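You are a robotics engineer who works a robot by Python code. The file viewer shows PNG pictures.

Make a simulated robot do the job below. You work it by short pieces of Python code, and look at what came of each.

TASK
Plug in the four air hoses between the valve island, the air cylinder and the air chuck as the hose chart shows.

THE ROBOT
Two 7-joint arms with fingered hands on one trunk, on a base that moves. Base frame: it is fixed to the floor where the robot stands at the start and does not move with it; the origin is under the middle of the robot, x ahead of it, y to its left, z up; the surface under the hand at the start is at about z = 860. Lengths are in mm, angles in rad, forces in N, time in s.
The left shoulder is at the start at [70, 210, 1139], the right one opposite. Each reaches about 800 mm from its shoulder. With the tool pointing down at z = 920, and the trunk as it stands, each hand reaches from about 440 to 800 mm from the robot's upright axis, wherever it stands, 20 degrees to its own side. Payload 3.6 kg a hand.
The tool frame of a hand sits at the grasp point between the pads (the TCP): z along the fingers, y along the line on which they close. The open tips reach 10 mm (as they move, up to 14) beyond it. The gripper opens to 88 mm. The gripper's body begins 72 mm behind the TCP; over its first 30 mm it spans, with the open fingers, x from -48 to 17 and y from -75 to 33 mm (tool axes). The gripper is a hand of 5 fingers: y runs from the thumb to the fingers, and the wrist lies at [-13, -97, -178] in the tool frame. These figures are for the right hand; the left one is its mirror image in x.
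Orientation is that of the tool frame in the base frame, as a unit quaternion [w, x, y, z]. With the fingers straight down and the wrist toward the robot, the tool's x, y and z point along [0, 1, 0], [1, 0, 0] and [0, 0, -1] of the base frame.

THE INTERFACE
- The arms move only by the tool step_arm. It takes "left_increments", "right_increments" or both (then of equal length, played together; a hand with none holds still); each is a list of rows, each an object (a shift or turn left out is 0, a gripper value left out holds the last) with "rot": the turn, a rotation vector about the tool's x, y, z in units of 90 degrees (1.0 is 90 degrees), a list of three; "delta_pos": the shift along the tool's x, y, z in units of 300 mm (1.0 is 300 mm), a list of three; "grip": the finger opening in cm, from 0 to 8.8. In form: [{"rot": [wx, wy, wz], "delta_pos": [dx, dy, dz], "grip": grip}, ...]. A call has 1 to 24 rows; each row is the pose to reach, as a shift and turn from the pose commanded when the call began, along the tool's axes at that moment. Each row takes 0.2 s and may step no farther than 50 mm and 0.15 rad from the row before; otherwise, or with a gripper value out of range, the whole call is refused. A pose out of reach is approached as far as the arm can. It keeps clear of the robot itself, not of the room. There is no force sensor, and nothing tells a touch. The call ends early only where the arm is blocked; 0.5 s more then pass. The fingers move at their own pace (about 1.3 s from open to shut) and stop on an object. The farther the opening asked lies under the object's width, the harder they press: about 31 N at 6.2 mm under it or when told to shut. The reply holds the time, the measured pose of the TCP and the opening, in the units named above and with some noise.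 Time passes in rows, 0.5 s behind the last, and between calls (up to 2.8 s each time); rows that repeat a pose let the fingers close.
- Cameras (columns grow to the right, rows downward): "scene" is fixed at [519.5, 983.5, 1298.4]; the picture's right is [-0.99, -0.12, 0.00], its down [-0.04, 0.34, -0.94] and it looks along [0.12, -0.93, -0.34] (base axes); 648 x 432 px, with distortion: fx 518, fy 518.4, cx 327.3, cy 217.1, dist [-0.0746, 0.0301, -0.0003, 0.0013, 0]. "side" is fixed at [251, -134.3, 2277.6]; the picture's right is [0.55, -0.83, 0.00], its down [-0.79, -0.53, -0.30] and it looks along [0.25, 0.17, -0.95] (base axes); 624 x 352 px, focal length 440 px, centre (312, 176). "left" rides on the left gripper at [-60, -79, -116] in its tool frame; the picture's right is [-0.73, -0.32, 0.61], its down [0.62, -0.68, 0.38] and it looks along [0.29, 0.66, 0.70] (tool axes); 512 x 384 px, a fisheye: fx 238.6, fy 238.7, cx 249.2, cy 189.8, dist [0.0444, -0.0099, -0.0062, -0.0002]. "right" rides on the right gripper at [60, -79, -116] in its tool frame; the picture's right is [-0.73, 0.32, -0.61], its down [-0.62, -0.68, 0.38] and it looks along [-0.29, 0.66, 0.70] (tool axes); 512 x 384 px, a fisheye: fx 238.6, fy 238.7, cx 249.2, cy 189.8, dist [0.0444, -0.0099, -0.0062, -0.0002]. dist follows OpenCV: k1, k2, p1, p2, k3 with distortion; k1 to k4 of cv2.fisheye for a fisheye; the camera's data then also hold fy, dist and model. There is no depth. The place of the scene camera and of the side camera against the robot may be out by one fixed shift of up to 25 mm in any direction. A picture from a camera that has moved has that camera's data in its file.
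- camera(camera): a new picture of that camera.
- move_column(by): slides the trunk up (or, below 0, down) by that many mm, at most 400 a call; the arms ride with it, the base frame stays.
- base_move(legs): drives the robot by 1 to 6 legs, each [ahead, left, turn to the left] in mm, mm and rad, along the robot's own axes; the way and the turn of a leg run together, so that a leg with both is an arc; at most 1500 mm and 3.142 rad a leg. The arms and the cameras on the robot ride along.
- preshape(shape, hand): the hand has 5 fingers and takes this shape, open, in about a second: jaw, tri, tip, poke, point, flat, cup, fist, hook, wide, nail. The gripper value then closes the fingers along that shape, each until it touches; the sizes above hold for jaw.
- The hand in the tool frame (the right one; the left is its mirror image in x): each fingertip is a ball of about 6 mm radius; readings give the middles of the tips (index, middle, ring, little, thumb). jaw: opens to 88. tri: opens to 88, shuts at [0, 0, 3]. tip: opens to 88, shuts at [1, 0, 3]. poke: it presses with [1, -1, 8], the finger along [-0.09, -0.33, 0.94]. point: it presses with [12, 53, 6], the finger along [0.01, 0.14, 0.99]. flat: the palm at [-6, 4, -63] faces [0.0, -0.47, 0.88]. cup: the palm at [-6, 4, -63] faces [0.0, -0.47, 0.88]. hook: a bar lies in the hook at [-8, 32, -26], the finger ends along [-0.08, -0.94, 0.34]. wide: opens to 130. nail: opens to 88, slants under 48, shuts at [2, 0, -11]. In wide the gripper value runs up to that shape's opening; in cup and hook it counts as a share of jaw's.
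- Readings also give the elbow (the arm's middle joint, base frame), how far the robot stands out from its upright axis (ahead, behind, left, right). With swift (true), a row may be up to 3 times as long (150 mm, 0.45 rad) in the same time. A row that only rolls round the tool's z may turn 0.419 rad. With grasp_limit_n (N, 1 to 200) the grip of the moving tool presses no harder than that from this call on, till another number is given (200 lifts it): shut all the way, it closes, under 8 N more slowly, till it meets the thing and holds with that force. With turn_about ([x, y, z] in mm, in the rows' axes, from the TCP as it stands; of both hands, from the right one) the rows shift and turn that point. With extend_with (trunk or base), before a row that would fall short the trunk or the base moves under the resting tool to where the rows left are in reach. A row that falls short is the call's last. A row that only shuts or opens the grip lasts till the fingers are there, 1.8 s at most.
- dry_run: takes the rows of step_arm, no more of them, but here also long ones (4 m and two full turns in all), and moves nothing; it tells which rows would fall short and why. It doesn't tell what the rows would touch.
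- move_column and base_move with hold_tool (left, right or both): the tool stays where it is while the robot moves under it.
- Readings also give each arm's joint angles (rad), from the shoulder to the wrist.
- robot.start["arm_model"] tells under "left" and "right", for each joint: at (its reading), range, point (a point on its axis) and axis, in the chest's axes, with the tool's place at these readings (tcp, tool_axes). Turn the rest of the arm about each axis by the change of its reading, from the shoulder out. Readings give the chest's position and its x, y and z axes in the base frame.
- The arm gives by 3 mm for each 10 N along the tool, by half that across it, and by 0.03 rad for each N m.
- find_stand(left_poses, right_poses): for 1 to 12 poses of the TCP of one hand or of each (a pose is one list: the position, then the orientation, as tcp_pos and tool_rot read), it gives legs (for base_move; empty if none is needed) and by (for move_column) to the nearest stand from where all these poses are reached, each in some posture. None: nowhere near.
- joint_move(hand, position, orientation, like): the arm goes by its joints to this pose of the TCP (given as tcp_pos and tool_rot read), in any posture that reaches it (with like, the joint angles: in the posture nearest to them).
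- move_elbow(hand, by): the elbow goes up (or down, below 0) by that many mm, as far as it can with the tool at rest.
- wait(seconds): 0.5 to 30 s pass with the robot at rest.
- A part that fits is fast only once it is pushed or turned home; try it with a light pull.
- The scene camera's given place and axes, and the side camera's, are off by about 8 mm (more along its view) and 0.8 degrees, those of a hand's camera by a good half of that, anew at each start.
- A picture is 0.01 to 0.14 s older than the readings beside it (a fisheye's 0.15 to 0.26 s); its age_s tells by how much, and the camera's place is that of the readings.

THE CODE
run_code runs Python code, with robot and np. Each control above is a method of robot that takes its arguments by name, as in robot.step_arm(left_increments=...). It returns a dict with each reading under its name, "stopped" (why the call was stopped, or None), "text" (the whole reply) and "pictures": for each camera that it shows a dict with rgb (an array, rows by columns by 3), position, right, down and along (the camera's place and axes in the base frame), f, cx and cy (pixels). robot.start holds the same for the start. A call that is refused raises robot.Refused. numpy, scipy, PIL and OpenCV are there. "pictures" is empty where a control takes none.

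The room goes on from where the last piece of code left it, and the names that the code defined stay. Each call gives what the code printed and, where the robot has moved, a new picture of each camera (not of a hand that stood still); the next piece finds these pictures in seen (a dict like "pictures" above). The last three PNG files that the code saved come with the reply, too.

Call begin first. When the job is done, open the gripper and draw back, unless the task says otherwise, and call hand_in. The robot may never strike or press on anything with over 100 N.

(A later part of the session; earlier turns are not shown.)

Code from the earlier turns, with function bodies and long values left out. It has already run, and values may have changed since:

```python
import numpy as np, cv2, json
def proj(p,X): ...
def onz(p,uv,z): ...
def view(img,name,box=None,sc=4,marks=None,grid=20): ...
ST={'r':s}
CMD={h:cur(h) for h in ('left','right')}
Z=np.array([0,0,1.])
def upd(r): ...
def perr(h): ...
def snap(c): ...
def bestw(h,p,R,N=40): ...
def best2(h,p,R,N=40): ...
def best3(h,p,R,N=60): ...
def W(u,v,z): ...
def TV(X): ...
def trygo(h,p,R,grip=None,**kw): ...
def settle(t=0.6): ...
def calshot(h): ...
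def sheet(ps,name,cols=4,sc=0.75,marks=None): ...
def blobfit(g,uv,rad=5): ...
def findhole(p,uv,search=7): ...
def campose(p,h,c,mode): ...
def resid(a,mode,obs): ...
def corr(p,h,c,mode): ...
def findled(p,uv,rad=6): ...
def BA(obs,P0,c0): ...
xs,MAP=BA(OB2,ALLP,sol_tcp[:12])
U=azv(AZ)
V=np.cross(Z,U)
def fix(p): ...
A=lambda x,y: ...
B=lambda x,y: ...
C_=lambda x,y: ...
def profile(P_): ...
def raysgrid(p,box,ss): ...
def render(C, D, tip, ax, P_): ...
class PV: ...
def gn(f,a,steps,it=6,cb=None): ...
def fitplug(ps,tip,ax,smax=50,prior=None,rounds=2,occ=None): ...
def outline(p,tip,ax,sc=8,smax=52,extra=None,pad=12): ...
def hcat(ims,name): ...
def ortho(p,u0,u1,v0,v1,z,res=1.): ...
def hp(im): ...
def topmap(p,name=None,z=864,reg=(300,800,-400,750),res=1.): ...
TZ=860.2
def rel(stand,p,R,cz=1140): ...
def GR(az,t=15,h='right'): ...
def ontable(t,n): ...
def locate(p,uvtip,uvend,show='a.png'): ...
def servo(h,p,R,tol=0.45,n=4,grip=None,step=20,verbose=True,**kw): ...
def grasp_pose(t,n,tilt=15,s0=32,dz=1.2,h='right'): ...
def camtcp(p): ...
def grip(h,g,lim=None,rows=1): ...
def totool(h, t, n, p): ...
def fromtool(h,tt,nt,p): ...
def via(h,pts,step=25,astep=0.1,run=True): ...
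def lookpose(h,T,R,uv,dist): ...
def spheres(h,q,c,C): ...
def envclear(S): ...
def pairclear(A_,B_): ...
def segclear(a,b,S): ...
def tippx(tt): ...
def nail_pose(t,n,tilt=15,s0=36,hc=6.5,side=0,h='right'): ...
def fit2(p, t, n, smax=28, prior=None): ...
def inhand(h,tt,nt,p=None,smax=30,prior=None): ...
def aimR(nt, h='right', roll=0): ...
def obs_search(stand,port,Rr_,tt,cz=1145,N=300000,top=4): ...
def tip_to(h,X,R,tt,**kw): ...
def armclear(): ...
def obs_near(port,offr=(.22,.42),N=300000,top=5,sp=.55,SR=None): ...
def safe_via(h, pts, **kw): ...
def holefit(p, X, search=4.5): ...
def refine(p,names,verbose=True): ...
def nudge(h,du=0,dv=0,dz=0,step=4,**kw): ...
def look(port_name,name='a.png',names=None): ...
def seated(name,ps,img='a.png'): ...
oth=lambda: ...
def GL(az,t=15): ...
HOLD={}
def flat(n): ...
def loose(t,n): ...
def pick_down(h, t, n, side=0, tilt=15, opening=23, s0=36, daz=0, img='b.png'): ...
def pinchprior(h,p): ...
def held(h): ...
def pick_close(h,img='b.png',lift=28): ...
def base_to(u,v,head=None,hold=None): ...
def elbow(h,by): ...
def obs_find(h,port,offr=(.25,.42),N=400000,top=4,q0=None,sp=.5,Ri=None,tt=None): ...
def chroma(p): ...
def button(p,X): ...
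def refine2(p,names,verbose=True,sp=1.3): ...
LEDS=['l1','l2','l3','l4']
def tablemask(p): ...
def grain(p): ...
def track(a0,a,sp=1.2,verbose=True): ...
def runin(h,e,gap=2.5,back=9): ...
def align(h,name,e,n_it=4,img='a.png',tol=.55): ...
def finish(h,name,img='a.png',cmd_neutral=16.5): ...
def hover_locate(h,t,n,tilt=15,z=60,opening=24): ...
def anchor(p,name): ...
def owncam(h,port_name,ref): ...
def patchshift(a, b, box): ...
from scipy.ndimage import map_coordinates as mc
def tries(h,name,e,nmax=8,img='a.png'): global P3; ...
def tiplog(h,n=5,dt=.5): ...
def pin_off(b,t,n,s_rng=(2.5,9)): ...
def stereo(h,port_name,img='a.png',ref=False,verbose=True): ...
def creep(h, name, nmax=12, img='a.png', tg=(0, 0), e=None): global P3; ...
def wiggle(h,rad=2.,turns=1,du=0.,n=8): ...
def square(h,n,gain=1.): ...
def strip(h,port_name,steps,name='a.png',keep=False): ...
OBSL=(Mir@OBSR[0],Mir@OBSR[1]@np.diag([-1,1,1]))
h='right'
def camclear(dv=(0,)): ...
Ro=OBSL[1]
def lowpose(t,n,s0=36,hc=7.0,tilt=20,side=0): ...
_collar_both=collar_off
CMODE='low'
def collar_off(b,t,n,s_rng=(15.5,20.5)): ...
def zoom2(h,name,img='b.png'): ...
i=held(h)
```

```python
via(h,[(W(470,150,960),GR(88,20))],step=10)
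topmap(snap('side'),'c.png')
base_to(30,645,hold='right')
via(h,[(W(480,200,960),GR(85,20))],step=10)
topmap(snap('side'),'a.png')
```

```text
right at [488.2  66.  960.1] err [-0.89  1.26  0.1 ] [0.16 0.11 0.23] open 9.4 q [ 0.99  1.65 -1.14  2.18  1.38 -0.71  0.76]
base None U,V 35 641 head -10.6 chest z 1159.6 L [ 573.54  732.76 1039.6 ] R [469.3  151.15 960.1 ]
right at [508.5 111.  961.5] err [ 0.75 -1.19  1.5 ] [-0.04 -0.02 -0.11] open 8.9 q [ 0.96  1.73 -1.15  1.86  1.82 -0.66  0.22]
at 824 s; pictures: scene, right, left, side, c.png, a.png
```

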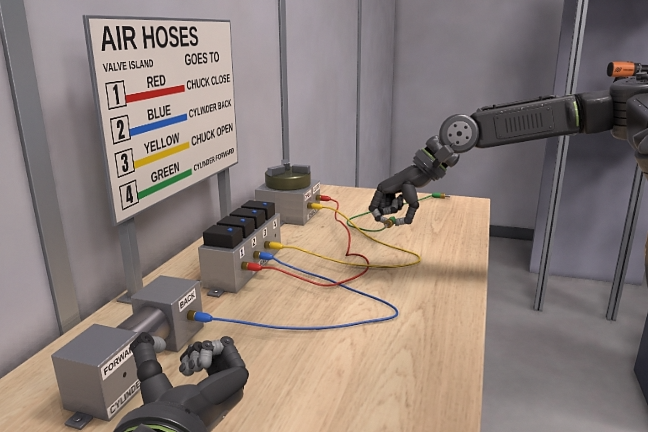

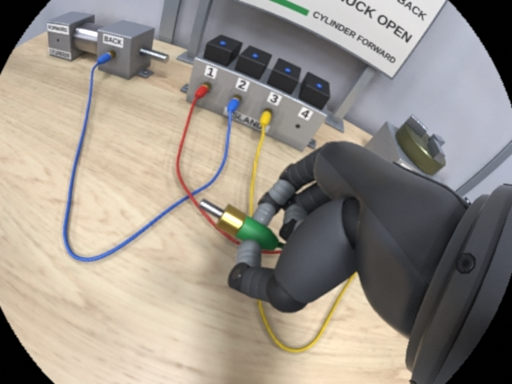

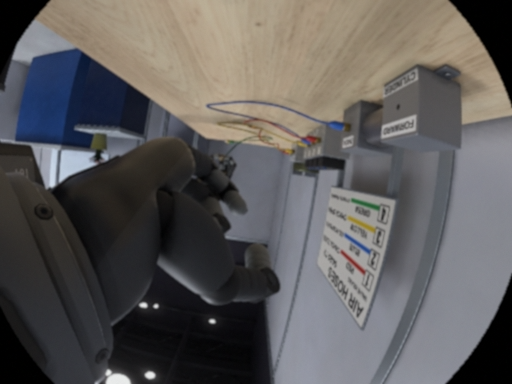

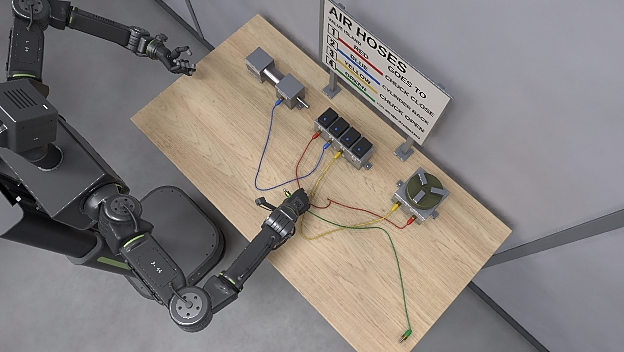

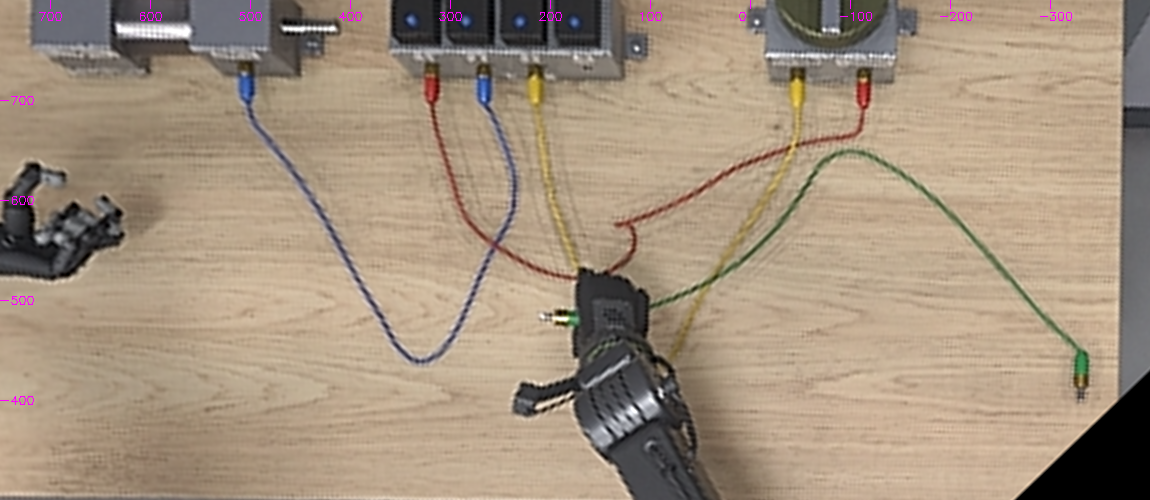

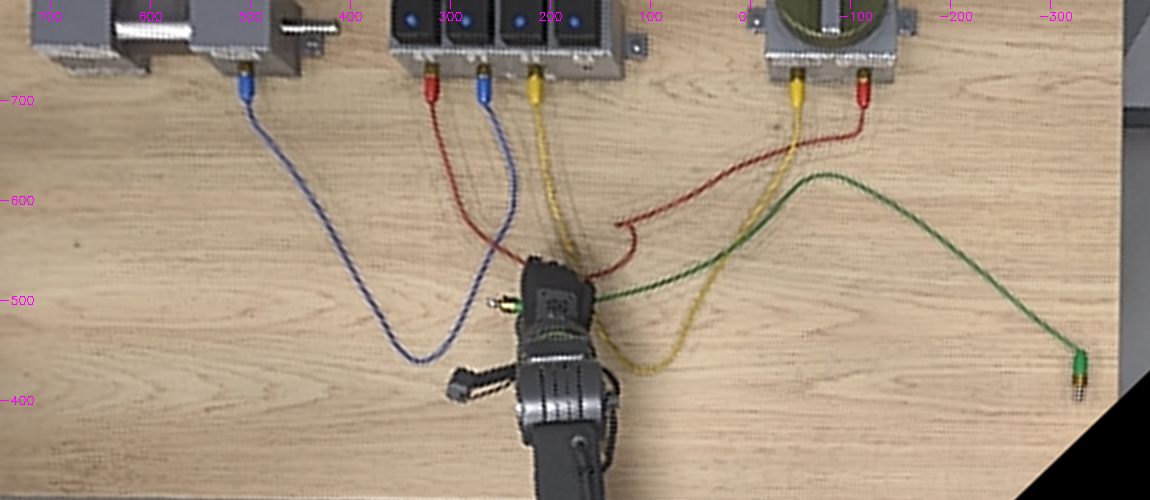

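```python
i=held(h);tt,nt=HOLD[h];Ri=aimR(nt,h);X=MAP['i4']
via(h,[(W(540,200,955),GR(55,20)),(W(585,180,940),GR(28,20))],step=10)
topmap(snap('side'),'c.png');print(bestw(h,X-U*60-Ri@tt,Ri),bestw(h,X+U*18-Ri@tt,Ri))
```

```text
in hand tip [37.48  0.03  0.2 ] px [200.13 202.04] yaw 3.5 pitch 21.1 finger offs [[10.9, 1.3], [-11.0, 0.5]] open 8.9
right at [606.7  73.1 940.4] err [-0.88 -0.88  0.4 ] [0.31 0.11 0.21] open 8.8 q [ 0.97  1.31 -1.03  1.77  0.76 -1.23  1.73]
(np.float64(0.29915941053671125), array([ 1.79,  0.99, -2.27,  1.44,  0.96, -1.11,  2.37])) (np.float64(0.39953388210272855), array([ 1.62,  0.72, -2.15,  0.94,  1.14, -1.01,  2.14]))
at 827 s; pictures: scene, right, side, c.png
```

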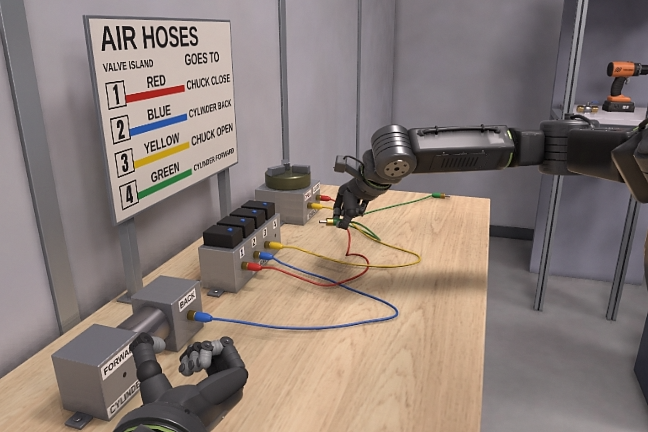

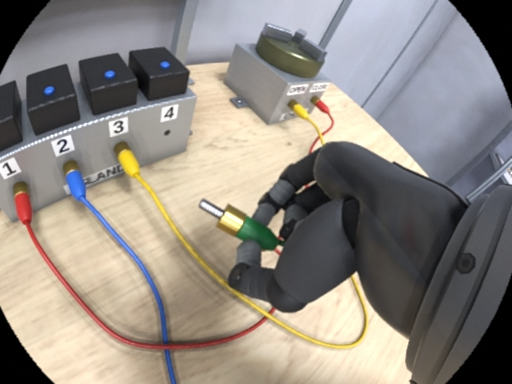

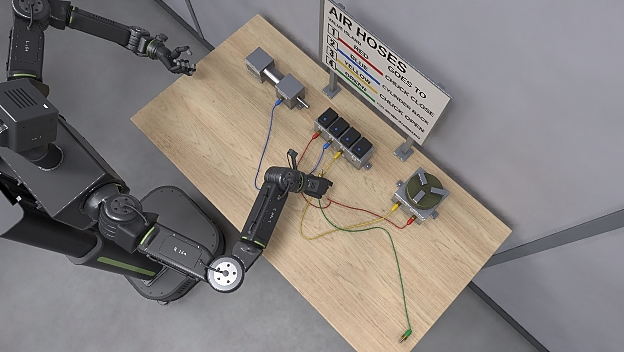

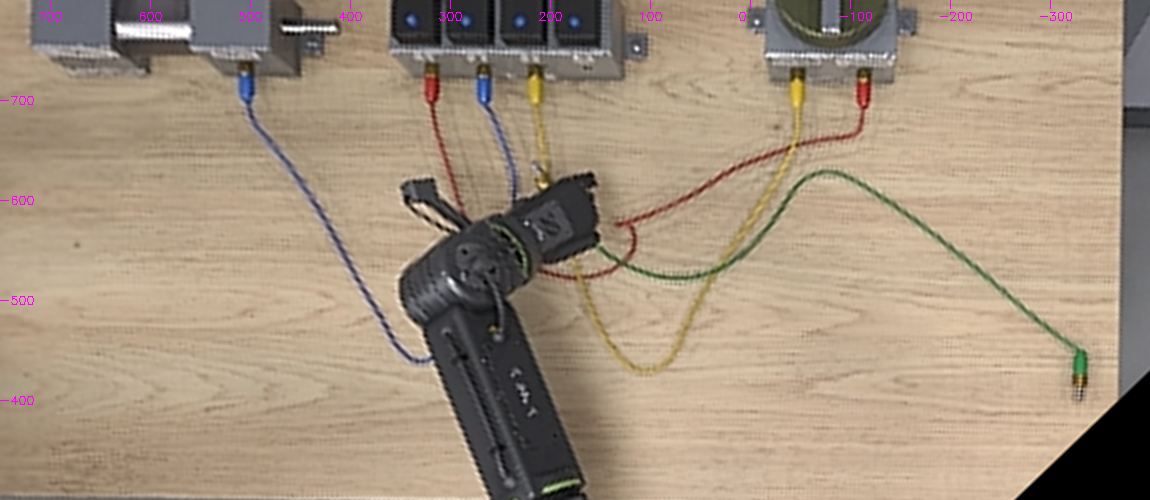

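```python
for rl in (0,8,15):
    Ri=aimR(nt,h,rl);print(rl,bestw(h,X-U*60-Ri@tt,Ri),bestw(h,X+U*18-Ri@tt,Ri)[0])
r=upd(robot.move_elbow(hand=h,by=120));print(r['right_joint angles'],perr(h))
ROLL=8;Ri=aimR(nt,h,ROLL)
via(h,[(X-U*70-Ri@tt+Z*20,Ri),(X-U*52-Ri@tt,Ri)],step=10)
grip(h,0,12,2);i=held(h);hcat([i],'b.png');topmap(snap('side'),'c.png')
```

```text
0 (np.float64(0.2952536771944998), array([ 1.78,  0.99, -2.26,  1.44,  0.95, -1.12,  2.37])) 0.3982877289960314
8 (np.float64(0.35387443687112685), array([ 1.75,  1.04, -2.16,  1.4 ,  1.07, -1.06,  2.26])) 0.4474633240133401
15 (np.float64(0.41337323804305237), array([ 1.74,  1.06, -2.14,  1.36,  1.21, -1.  ,  2.16])) 0.4764450711235879
[1.236, 1.337, -1.353, 1.766, 0.796, -1.173, 1.787] (array([ 1.92, -0.88,  0.9 ]), array([ 0.  , -0.  ,  0.01]))
right at [653.4  44.1 889.6] err [ 2.14 -1.26  0.32] [ 0.04 -0.08  0.1 ] open 9.1 q [ 1.19  1.07 -1.32  1.36  0.81 -1.28  2.06]
grip None 9.1 [[3.6, 8.8, -11.1], [-7.5, -2.4, -48.5], [2.5, -13.0, -11.2]] err [ 2.33 -0.87  0.42]
in hand tip [38.11 -0.3  -0.4 ] px [199.5  201.41] yaw 2.8 pitch 19.0 finger offs [[10.9, 0.9], [-10.8, 1.5]] open 9.1
at 831 s; pictures: scene, right, side, b.png, c.png
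```

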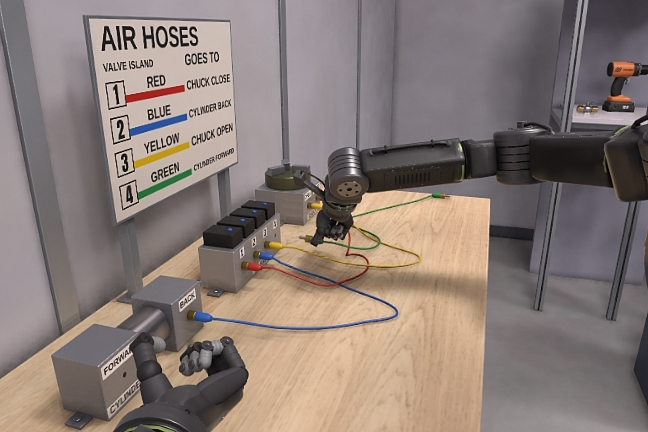

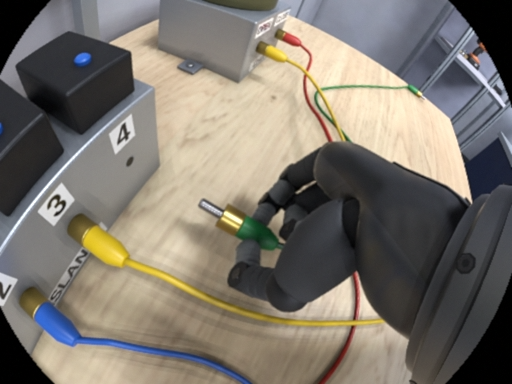

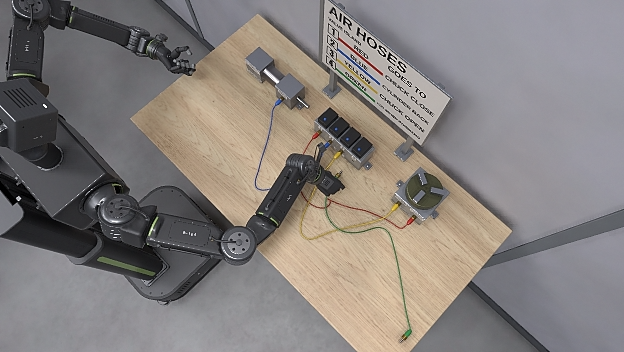

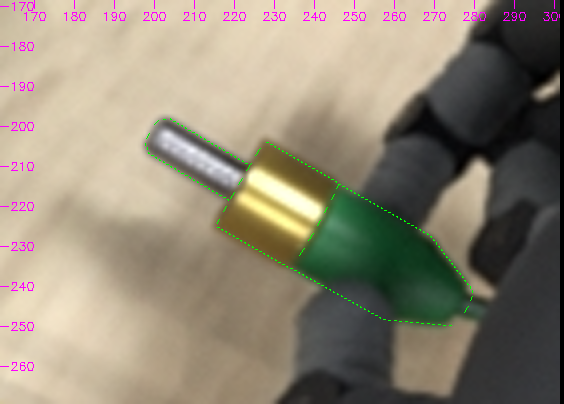

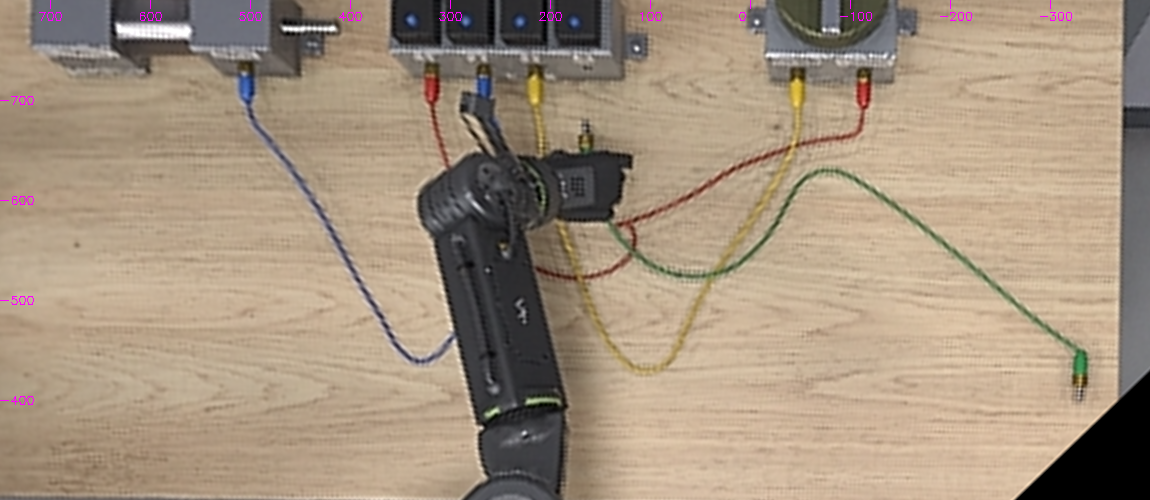

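```python
def collar_off(b,t,n,s_rng=(15.5,20.5)):
    if CMODE=='both': return _collar_both(b,t,n,s_rng)
    c=t-n*18;r=(c-b['position'])/np.linalg.norm(c-b['position']);e=np.cross(r,n);e/=np.linalg.norm(e)
    if e[2]<0:e=-e
    ws=np.arange(-18,18.01,.25);ss=np.arange(s_rng[0],s_rng[1],.5)
    X=t-ss[:,None,None]*n+ws[None,:,None]*e;uv=proj(b,X.reshape(-1,3));im=b['rgb'].astype(np.float32)
    pr=np.stack([mc(im[...,i],[uv[:,1],uv[:,0]],order=3).reshape(len(ss),-1).mean(0) for i in range(3)],1)
    sg=-1 if CMODE=='low' else 1;wi=7.*sg
    for _ in range(4):
        f=lambda w:np.array([np.interp(w,ws,pr[:,i]) for i in range(3)])
        ci,co=f(wi-sg*2.8),f(wi+sg*2.8);Wt=np.array([[.2,.2,.2],[1,0,-1],[0,1,-1]]);dv=Wt@(ci-co)
        g=wi+np.arange(-2.8,2.81,.1);al=np.array([(Wt@(f(w)-co))@dv/(dv@dv) for w in g]);wi=g[0]+(al if sg>0 else 1-al).clip(0,1).mean()*5.6
    return wi-sg*6.9,13.6,e
CMODE='high'
po=X+OBSL[0]
ok=safe_via('left',[(po+W(0,140,75),Ro),(po+W(5,30,80),Ro)])
tt,nt=HOLD[h];Ri=aimR(nt,h,ROLL);tip_to(h,X-U*35,Ri,tt,step=6,astep=.02);settle()
armclear()
e,n=stereo(h,'i4','a.png')
```

```text
path clear env 117 other 63
left at [ 659.5  262.5 1066.8] err [-0.27 -1.44 -0.42] [ 0.1  -0.03  0.03] open 24.4 q [ 1.42  0.03 -1.66  1.3  -1.85 -0.06  0.99]
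right at [668.6  40.7 889.8] err [ 1.46 -1.78  0.04] [-0.22 -0.26 -0.02] open 9.1 q [ 1.22  0.99 -1.32  1.25  0.81 -1.31  2.  ]
clear env L 127 R 26 pair 59
right 489 res [('i4', [0.0, -0.1]), ('l4', [-0.1, 0.2])] shift [-1.88  0.55  0.75] rot [ 0.03  0.02 -0.02]
   anchors []
left 490 res [('i4', [0.1, -0.1])] shift [-0.97 -0.53  0.56] rot [-0.04  0.01 -0.06]
TIP [-35.34  -0.18   0.56] yaw 1.0 pitch 0.4 collar 0.3 w 13.6 pin 0.2 (0.42 0.02) px [199.3 202.3] d 136.9
at 837 s; pictures: scene, right, left, side, a.png
```

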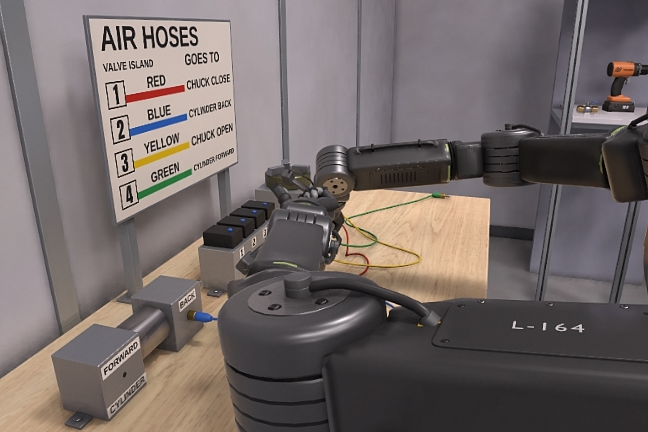

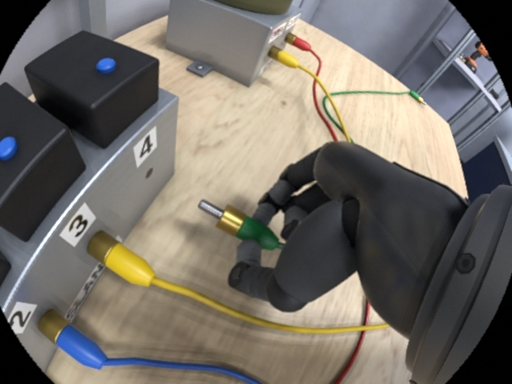

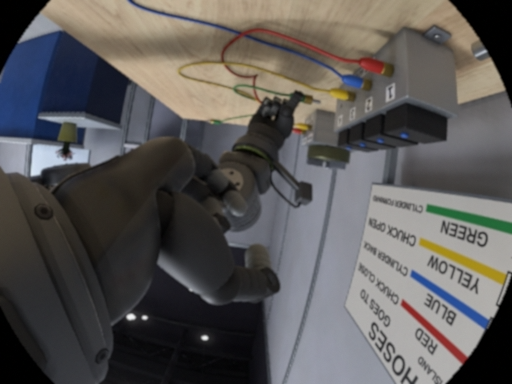

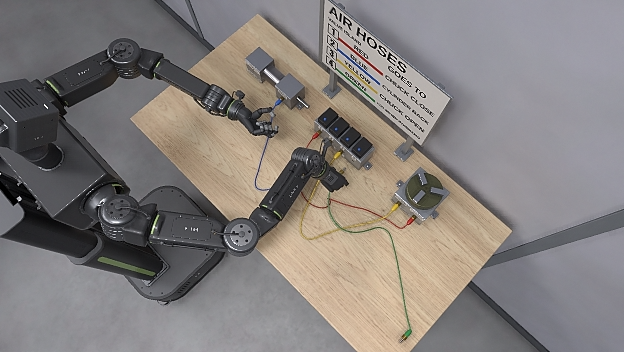

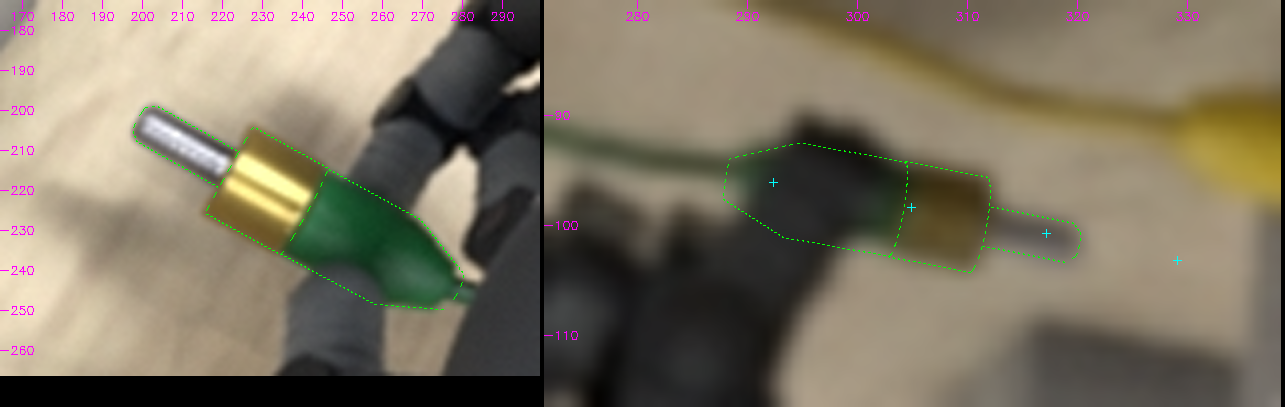

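```python
runin(h,e,5,9);settle()
ok=creep(h,'i4');print(ok)
zoom2(h,'i4');print(TV(perr(h)[0]));armclear()
```

```text
TIP [-5.88 -1.06  0.9 ] yaw -0.2 pitch 0.5 collar -0.2 w 13.6 pin 0.2 (0.47 0.02) px [199.9 201.5] d 138.0
TIP [-2.93 -0.19  0.51] yaw -1.0 pitch 0.0 collar -0.1 w 13.6 pin 0.3 (0.45 0.02) px [200.2 201. ] d 138.5
TIP [-1.82 -0.11 -0.75] yaw -1.3 pitch 0.0 collar -0.1 w 13.6 pin -0.1 (0.40 0.02) px [200.1 200.7] d 138.5
TIP [-1.99 -0.06  0.41] yaw -1.2 pitch 0.5 collar -0.0 w 13.6 pin 0.2 (0.42 0.01) px [200.3 200.6] d 138.3
TIP [ 0.93  1.88 -0.71] yaw 5.3 pitch -2.1 collar 0.3 w 13.6 pin -1.2 (0.23 0.09) px [201.1 207.2] d 136.9
MISS
False
[-0.97 -1.94  1.34]
clear env L 128 R 19 pair 63
at 849 s; pictures: scene, right, side, a.png, b.png
```

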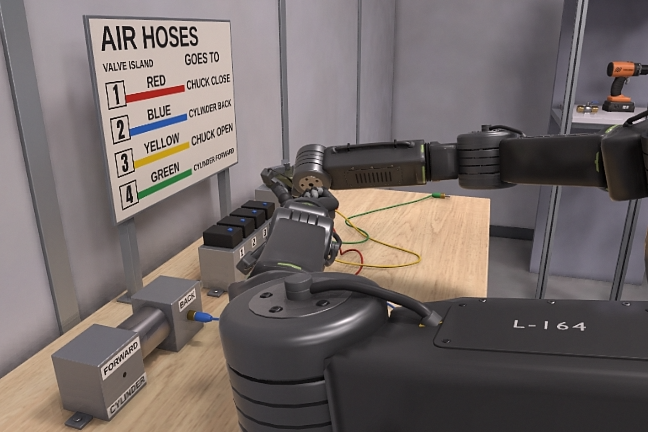

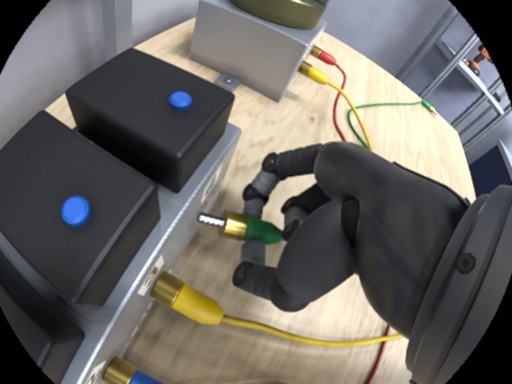

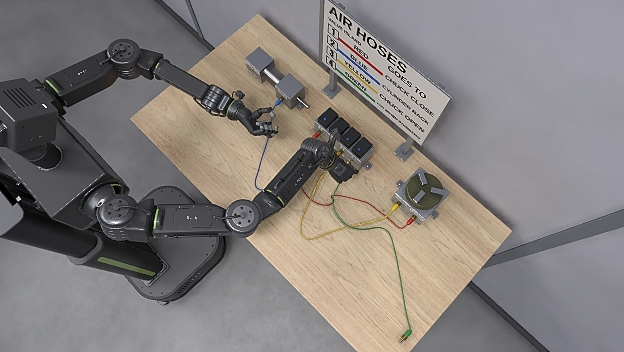

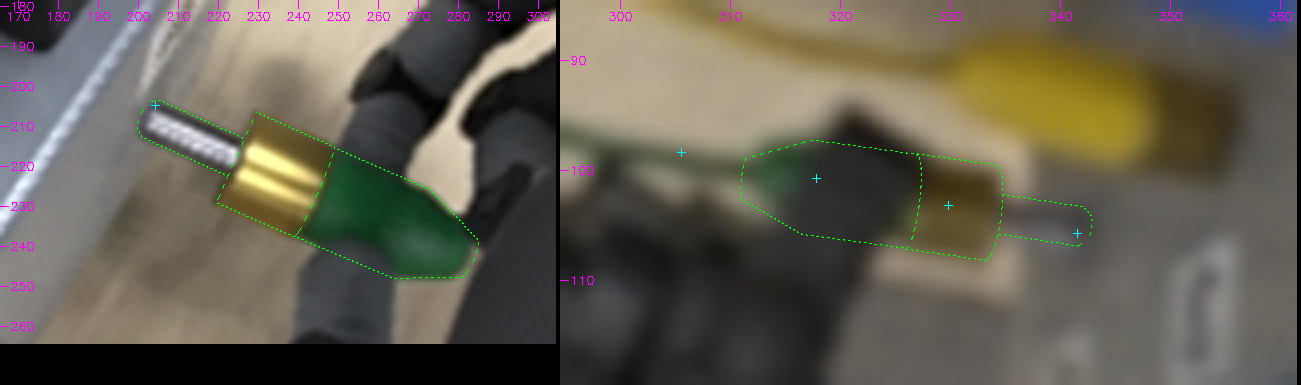

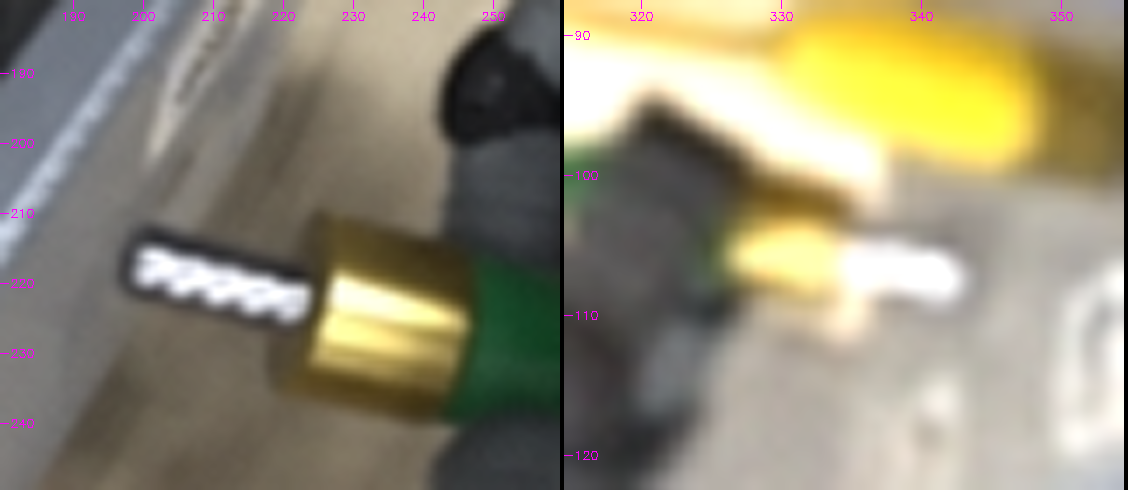

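```python
nudge(h,-12,0,0,step=2);settle(.5)
print(ST['r']['right_fingertips'],ST['r']['right_opening'])
a=snap(h);b=snap('left')
hcat([view(a['rgb'],None,(170,140,320,300),5,None,10),view(b['rgb'],None,(290,80,360,140),12,None,10)],'a.png')
```

```text
right at [695.8  37.7 889.7] err [-0.58 -0.86  1.24] [-0.1  -0.15  0.  ] open 7.3 q [ 1.25  0.88 -1.33  1.07  0.82 -1.27  1.95]
[[3.3, 8.0, -10.0], [-6.6, -1.5, -48.1], [-22.4, -2.2, -55.0], [-30.6, -5.2, -58.6], [4.7, -12.8, -11.9]] 7.4
at 851 s; pictures: scene, right, side, a.png
```

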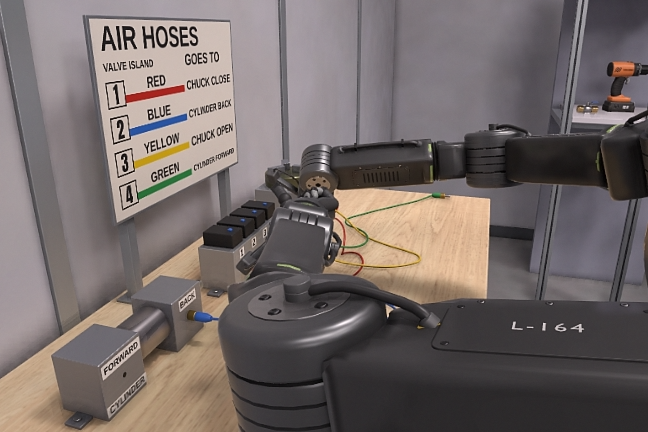

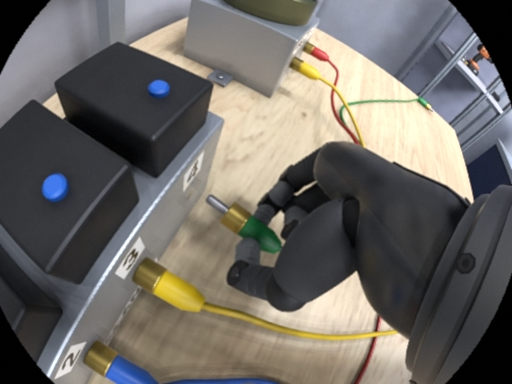

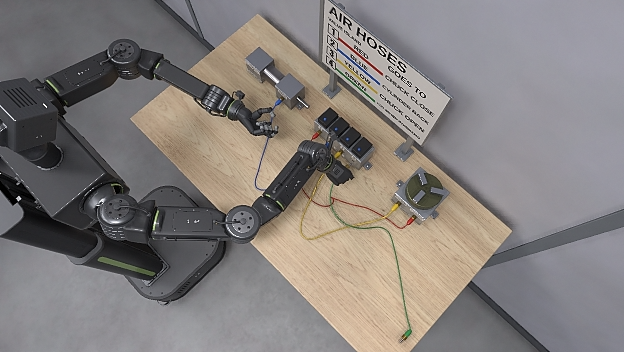

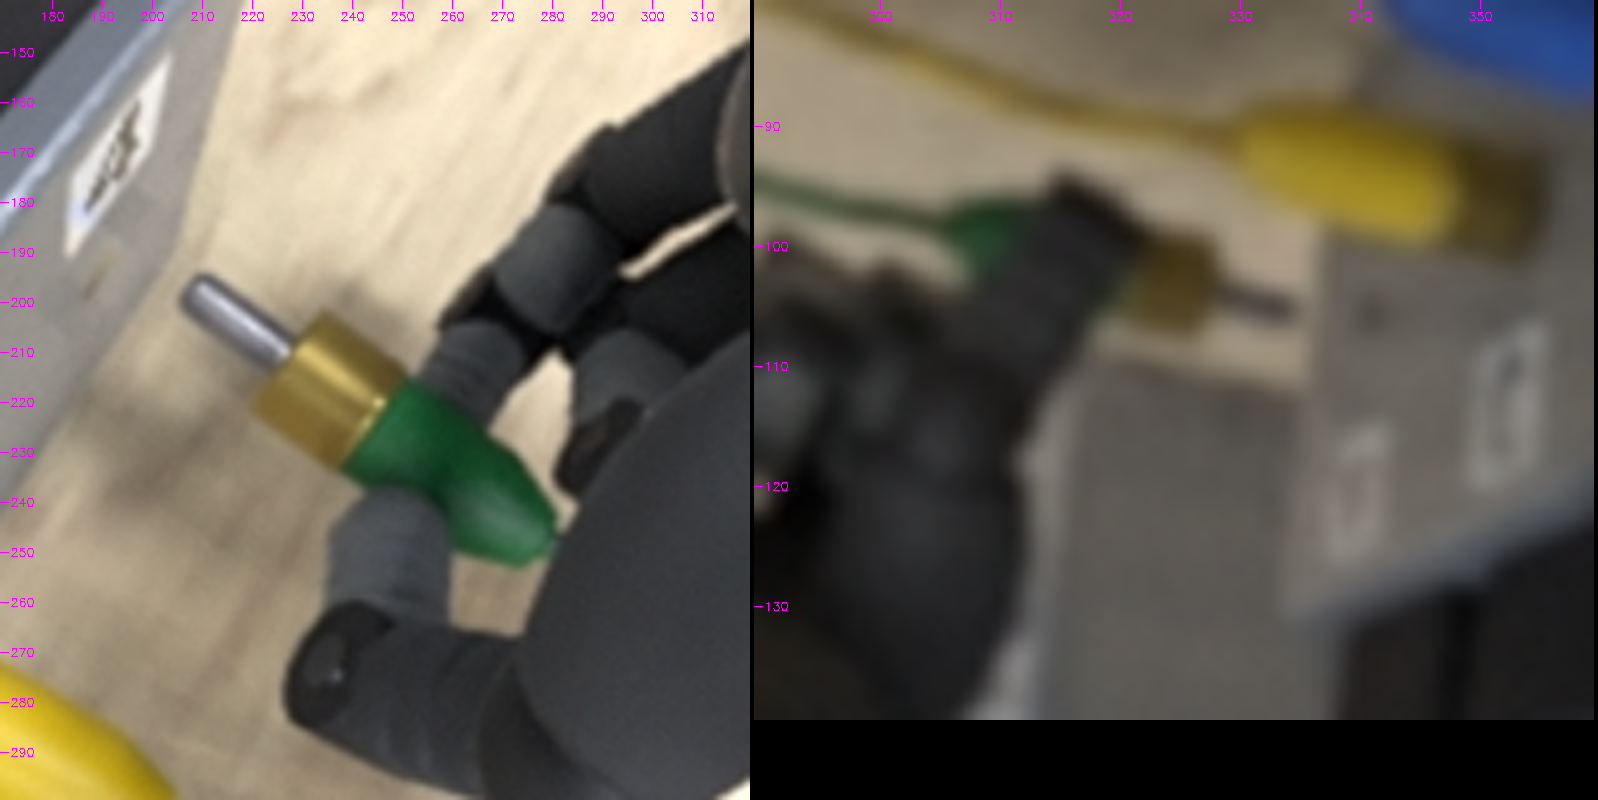

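```python
nudge(h,-22,0,0,step=4);settle(.5)
a=fix(snap(h));tt,nt=HOLD[h];t,n=fromtool(h,tt,nt,a)
def ray_at(p,uv,d):
    X0=onz(p,uv,TZ);v=X0-p['position'];return p['position']+v/np.linalg.norm(v)*d
t=ray_at(a,(207,196),138);e_=ray_at(a,(279,250),140);n=(t-e_)/np.linalg.norm(t-e_)
t,n=fit2(a,t,n,45,pinchprior(h,a));HOLD[h]=totool(h,t,n,a);i=held(h)
e,n=stereo(h,'i4','a.png');print(HOLD[h],ST['r']['right_fingertips'],ST['r']['right_opening'])
```

```text
right at [674.3  41.3 889.6] err [-0.43 -1.14  1.14] [-0.1  -0.15  0.  ] open 7.3 q [ 1.22  0.96 -1.32  1.21  0.81 -1.3   2.  ]
in hand tip [35.49  1.94 -1.01] px [205.21 201.05] yaw 6.4 pitch 19.8 finger offs [[9.7, 2.0], [-10.8, 1.6]] open 7.3
right 507 res [('i4', [0.0, -0.1]), ('l4', [-0.1, 0.2])] shift [-1.41  0.72  0.32] rot [ 0.03  0.01 -0.01]
   anchors []
left 508 res [('i4', [0.1, -0.0])] shift [-0.4  -0.3   0.46] rot [-0.03 -0.   -0.02]
TIP [-31.75  -1.03   0.74] yaw -2.8 pitch 0.2 collar 0.3 w 13.6 pin 0.4 (0.44 0.02) px [205.2 201. ] d 137.6
(array([35.75,  1.22, -2.06]), array([0.94, 0.1 , 0.32])) [[3.3, 8.0, -10.0], [-6.6, -1.5, -48.1], [-22.4, -2.2, -55.0], [-30.6, -5.2, -58.6], [2.8, -12.8, -11.5]] 7.3
at 853 s; pictures: scene, right, side, a.png
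```

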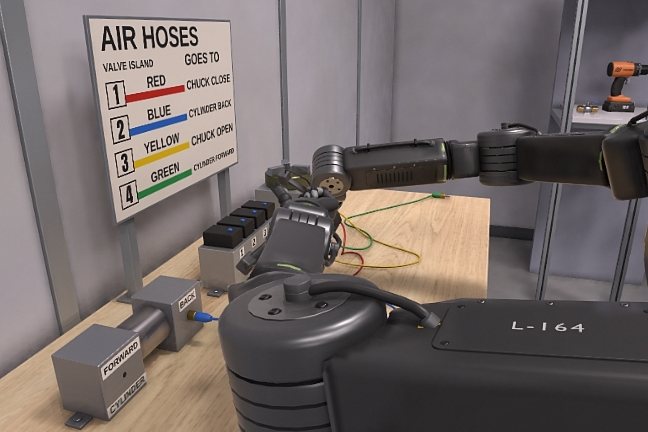

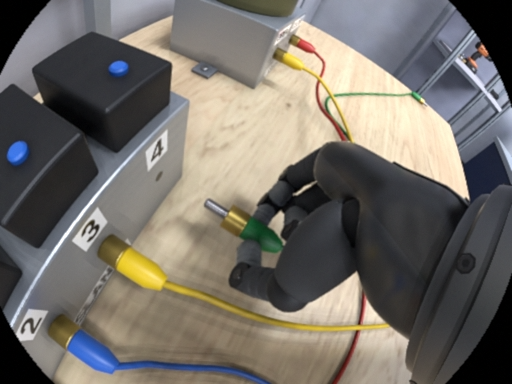

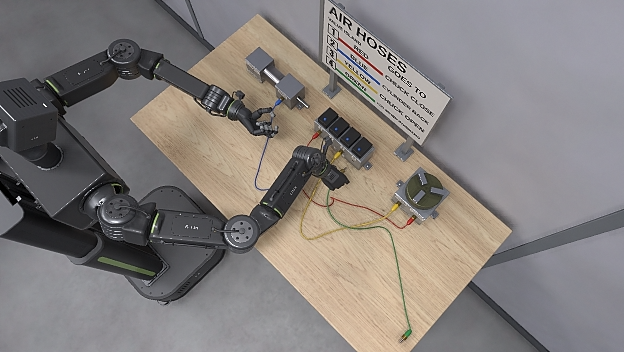

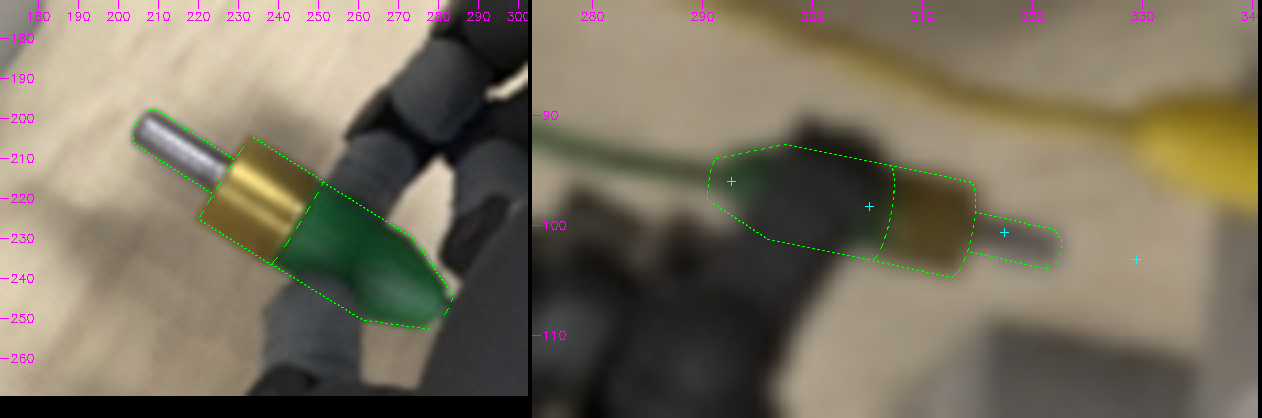

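```python
square(h,n,0.8);settle()
ANCH=['i3']
e,n=stereo(h,'i4','a.png')
def chk(name):
    a0,c0,sh=HOLD['ref'];a=fix(snap(h));pc=a0['position']+CMD[h][0]-c0;pr_=a['position']+sh
    a['position']=pc
    for k in('right','down','along'): a[k]=a0[k]
    q=refine2(a,LEDS,False,.8)
    hf=holefit(a,MAP[name],4)
    print('reading',TV(pr_-pc),'LED',TV(q['position']-pc),q['holes'],'anchor',[anchor(a,k)-r0 for k,r0 in zip(ANCH,HOLD['anch'])],'hole px',None if hf is None else (hf[0]-proj(a,MAP[name])[0],hf[1]))
    return a
runin(h,e,20,4);settle();a1=chk('i4');e,n=stereo(h,'i4',None,ref=True)
nudge(h,7,0,0,step=1.5,verbose=False);settle();a2=chk('i4');e,n=stereo(h,'i4',None,ref=True)
hcat([view(a['rgb'],None,(160,160,240,230),9,proj(a,[X,X-U*10,X-U*20,X+V*5,X-V*5]),10) for a in (a1,a2)],'b.png')
```

```text
turn by [0.   0.13 2.24]
right at [674.4  41.1 889.9] err [-0.04 -0.08  1.36] [-0.02 -0.06 -0.1 ] open 7.3 q [ 1.22  0.97 -1.32  1.22  0.82 -1.28  1.96]
right 509 res [('i4', [0.0, -0.1]), ('l4', [-0.1, 0.2])] shift [-1.19 -0.02  0.54] rot [ 0.02  0.01 -0.02]
   anchors [array([-1.04,  0.12])]
left 510 res [('i4', [0.1, -0.0])] shift [-0.44 -0.33  0.5 ] rot [-0.03 -0.   -0.03]
TIP [-31.73  -1.05   0.99] yaw -1.4 pitch 0.4 collar 0.4 w 13.6 pin 0.6 (0.44 0.02) px [205.4 200.4] d 137.8
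reading [ 0.23 -1.06 -0.41] LED [ 0.7  -0.01  0.07] ['l3', 'l4'] anchor [array([-0.44, -0.12])] hole px (array([1.05, 0.74]), np.float64(0.06689213361819128))
TIP [-19.11  -0.12  -0.27] yaw -1.5 pitch -0.2 collar -0.1 w 13.6 pin 0.2 (0.47 0.01) px [205.3 200.4] d 138.1
reading [ 0.37 -0.06 -0.37] LED [0.43 0.08 0.12] ['l3', 'l4'] anchor [array([ 0.  , -0.24])] hole px (array([ 1.19, -0.39]), np.float64(0.13439503289796623))
TIP [-12.47   0.21  -0.  ] yaw -1.1 pitch -0.0 collar -0.0 w 13.6 pin 0.2 (0.51 0.02) px [205.2 200.6] d 137.8
at 858 s; pictures: scene, right, side, a.png, b.png
```

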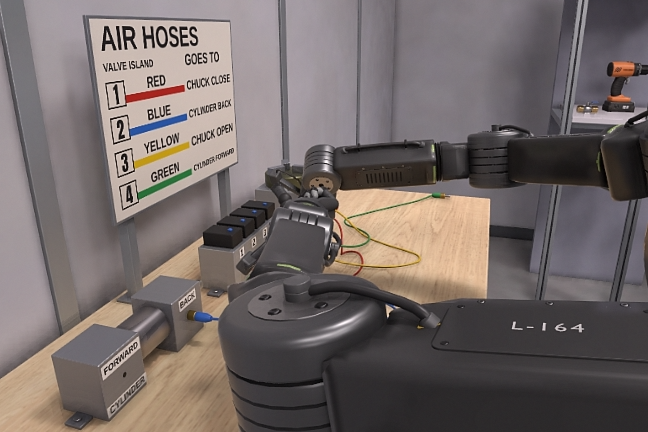

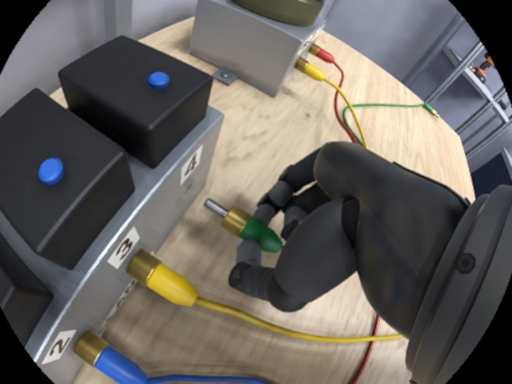

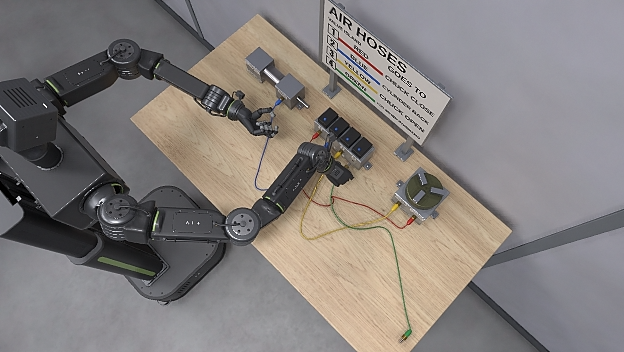

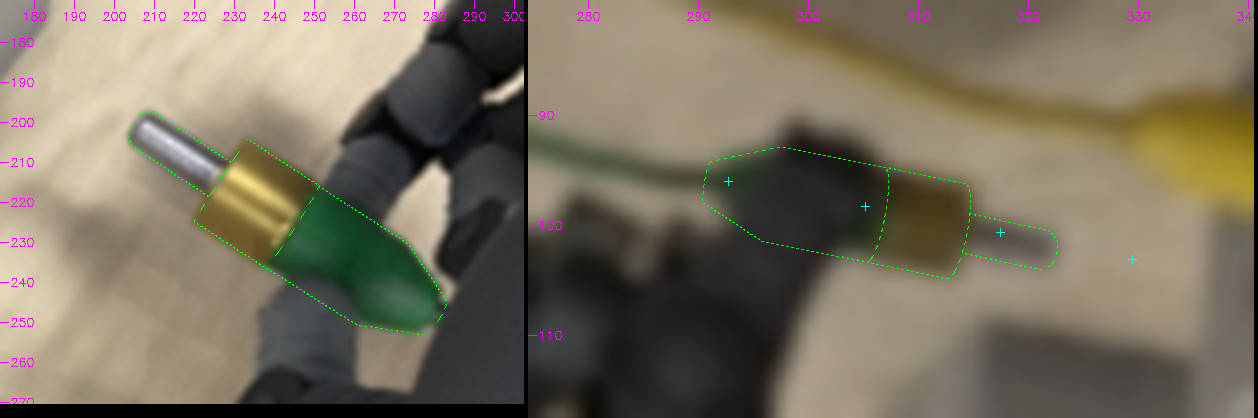

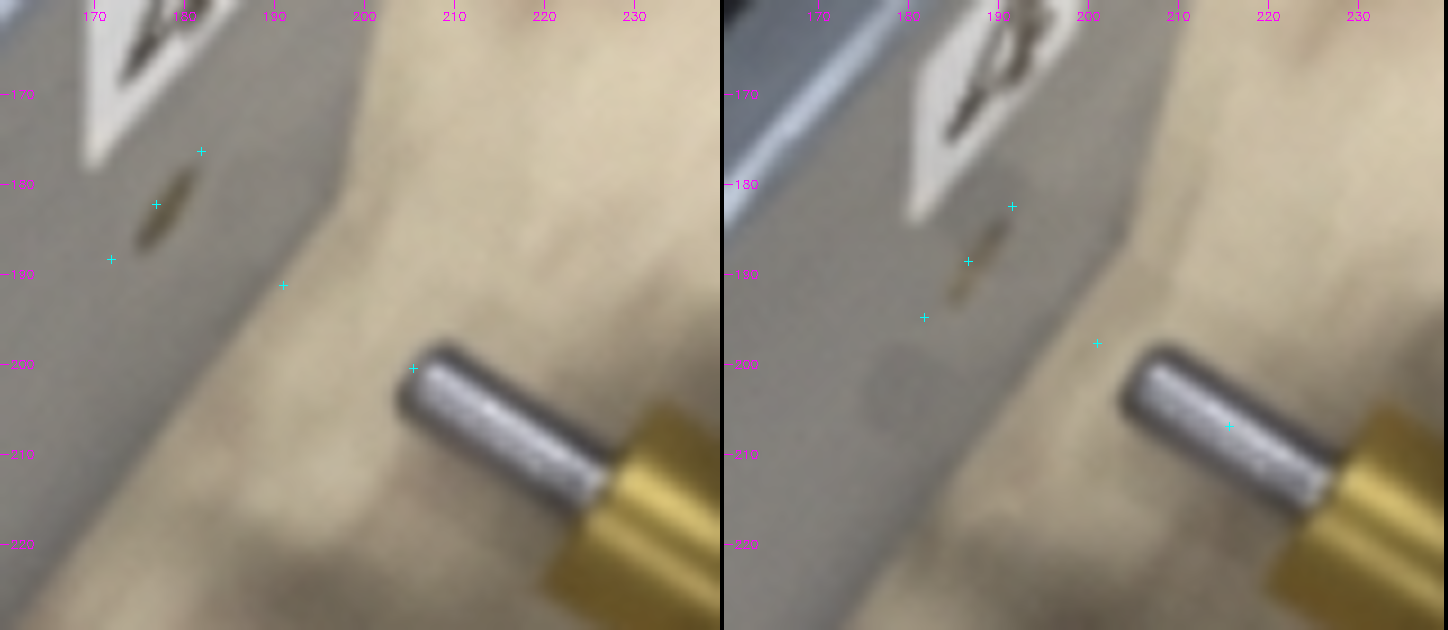

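```python
nudge(h,10.3,-0.1,0,step=1.5,verbose=False);settle(.5);e,n=stereo(h,'i4','b.png',ref=True)
P3=CMD[h][0]-U*(e[0]+3)
if np.hypot(e[1],e[2])<0.9: strip(h,'i4',[None,2.5,1.5,1.5])
```

```text
TIP [-2.11 -2.64 -1.21] yaw -3.6 pitch -0.4 collar -0.3 w 13.6 pin -0.2 (0.46 0.01) px [206.5 198. ] d 139.9
at 860 s; pictures: scene, right, side, b.png
```

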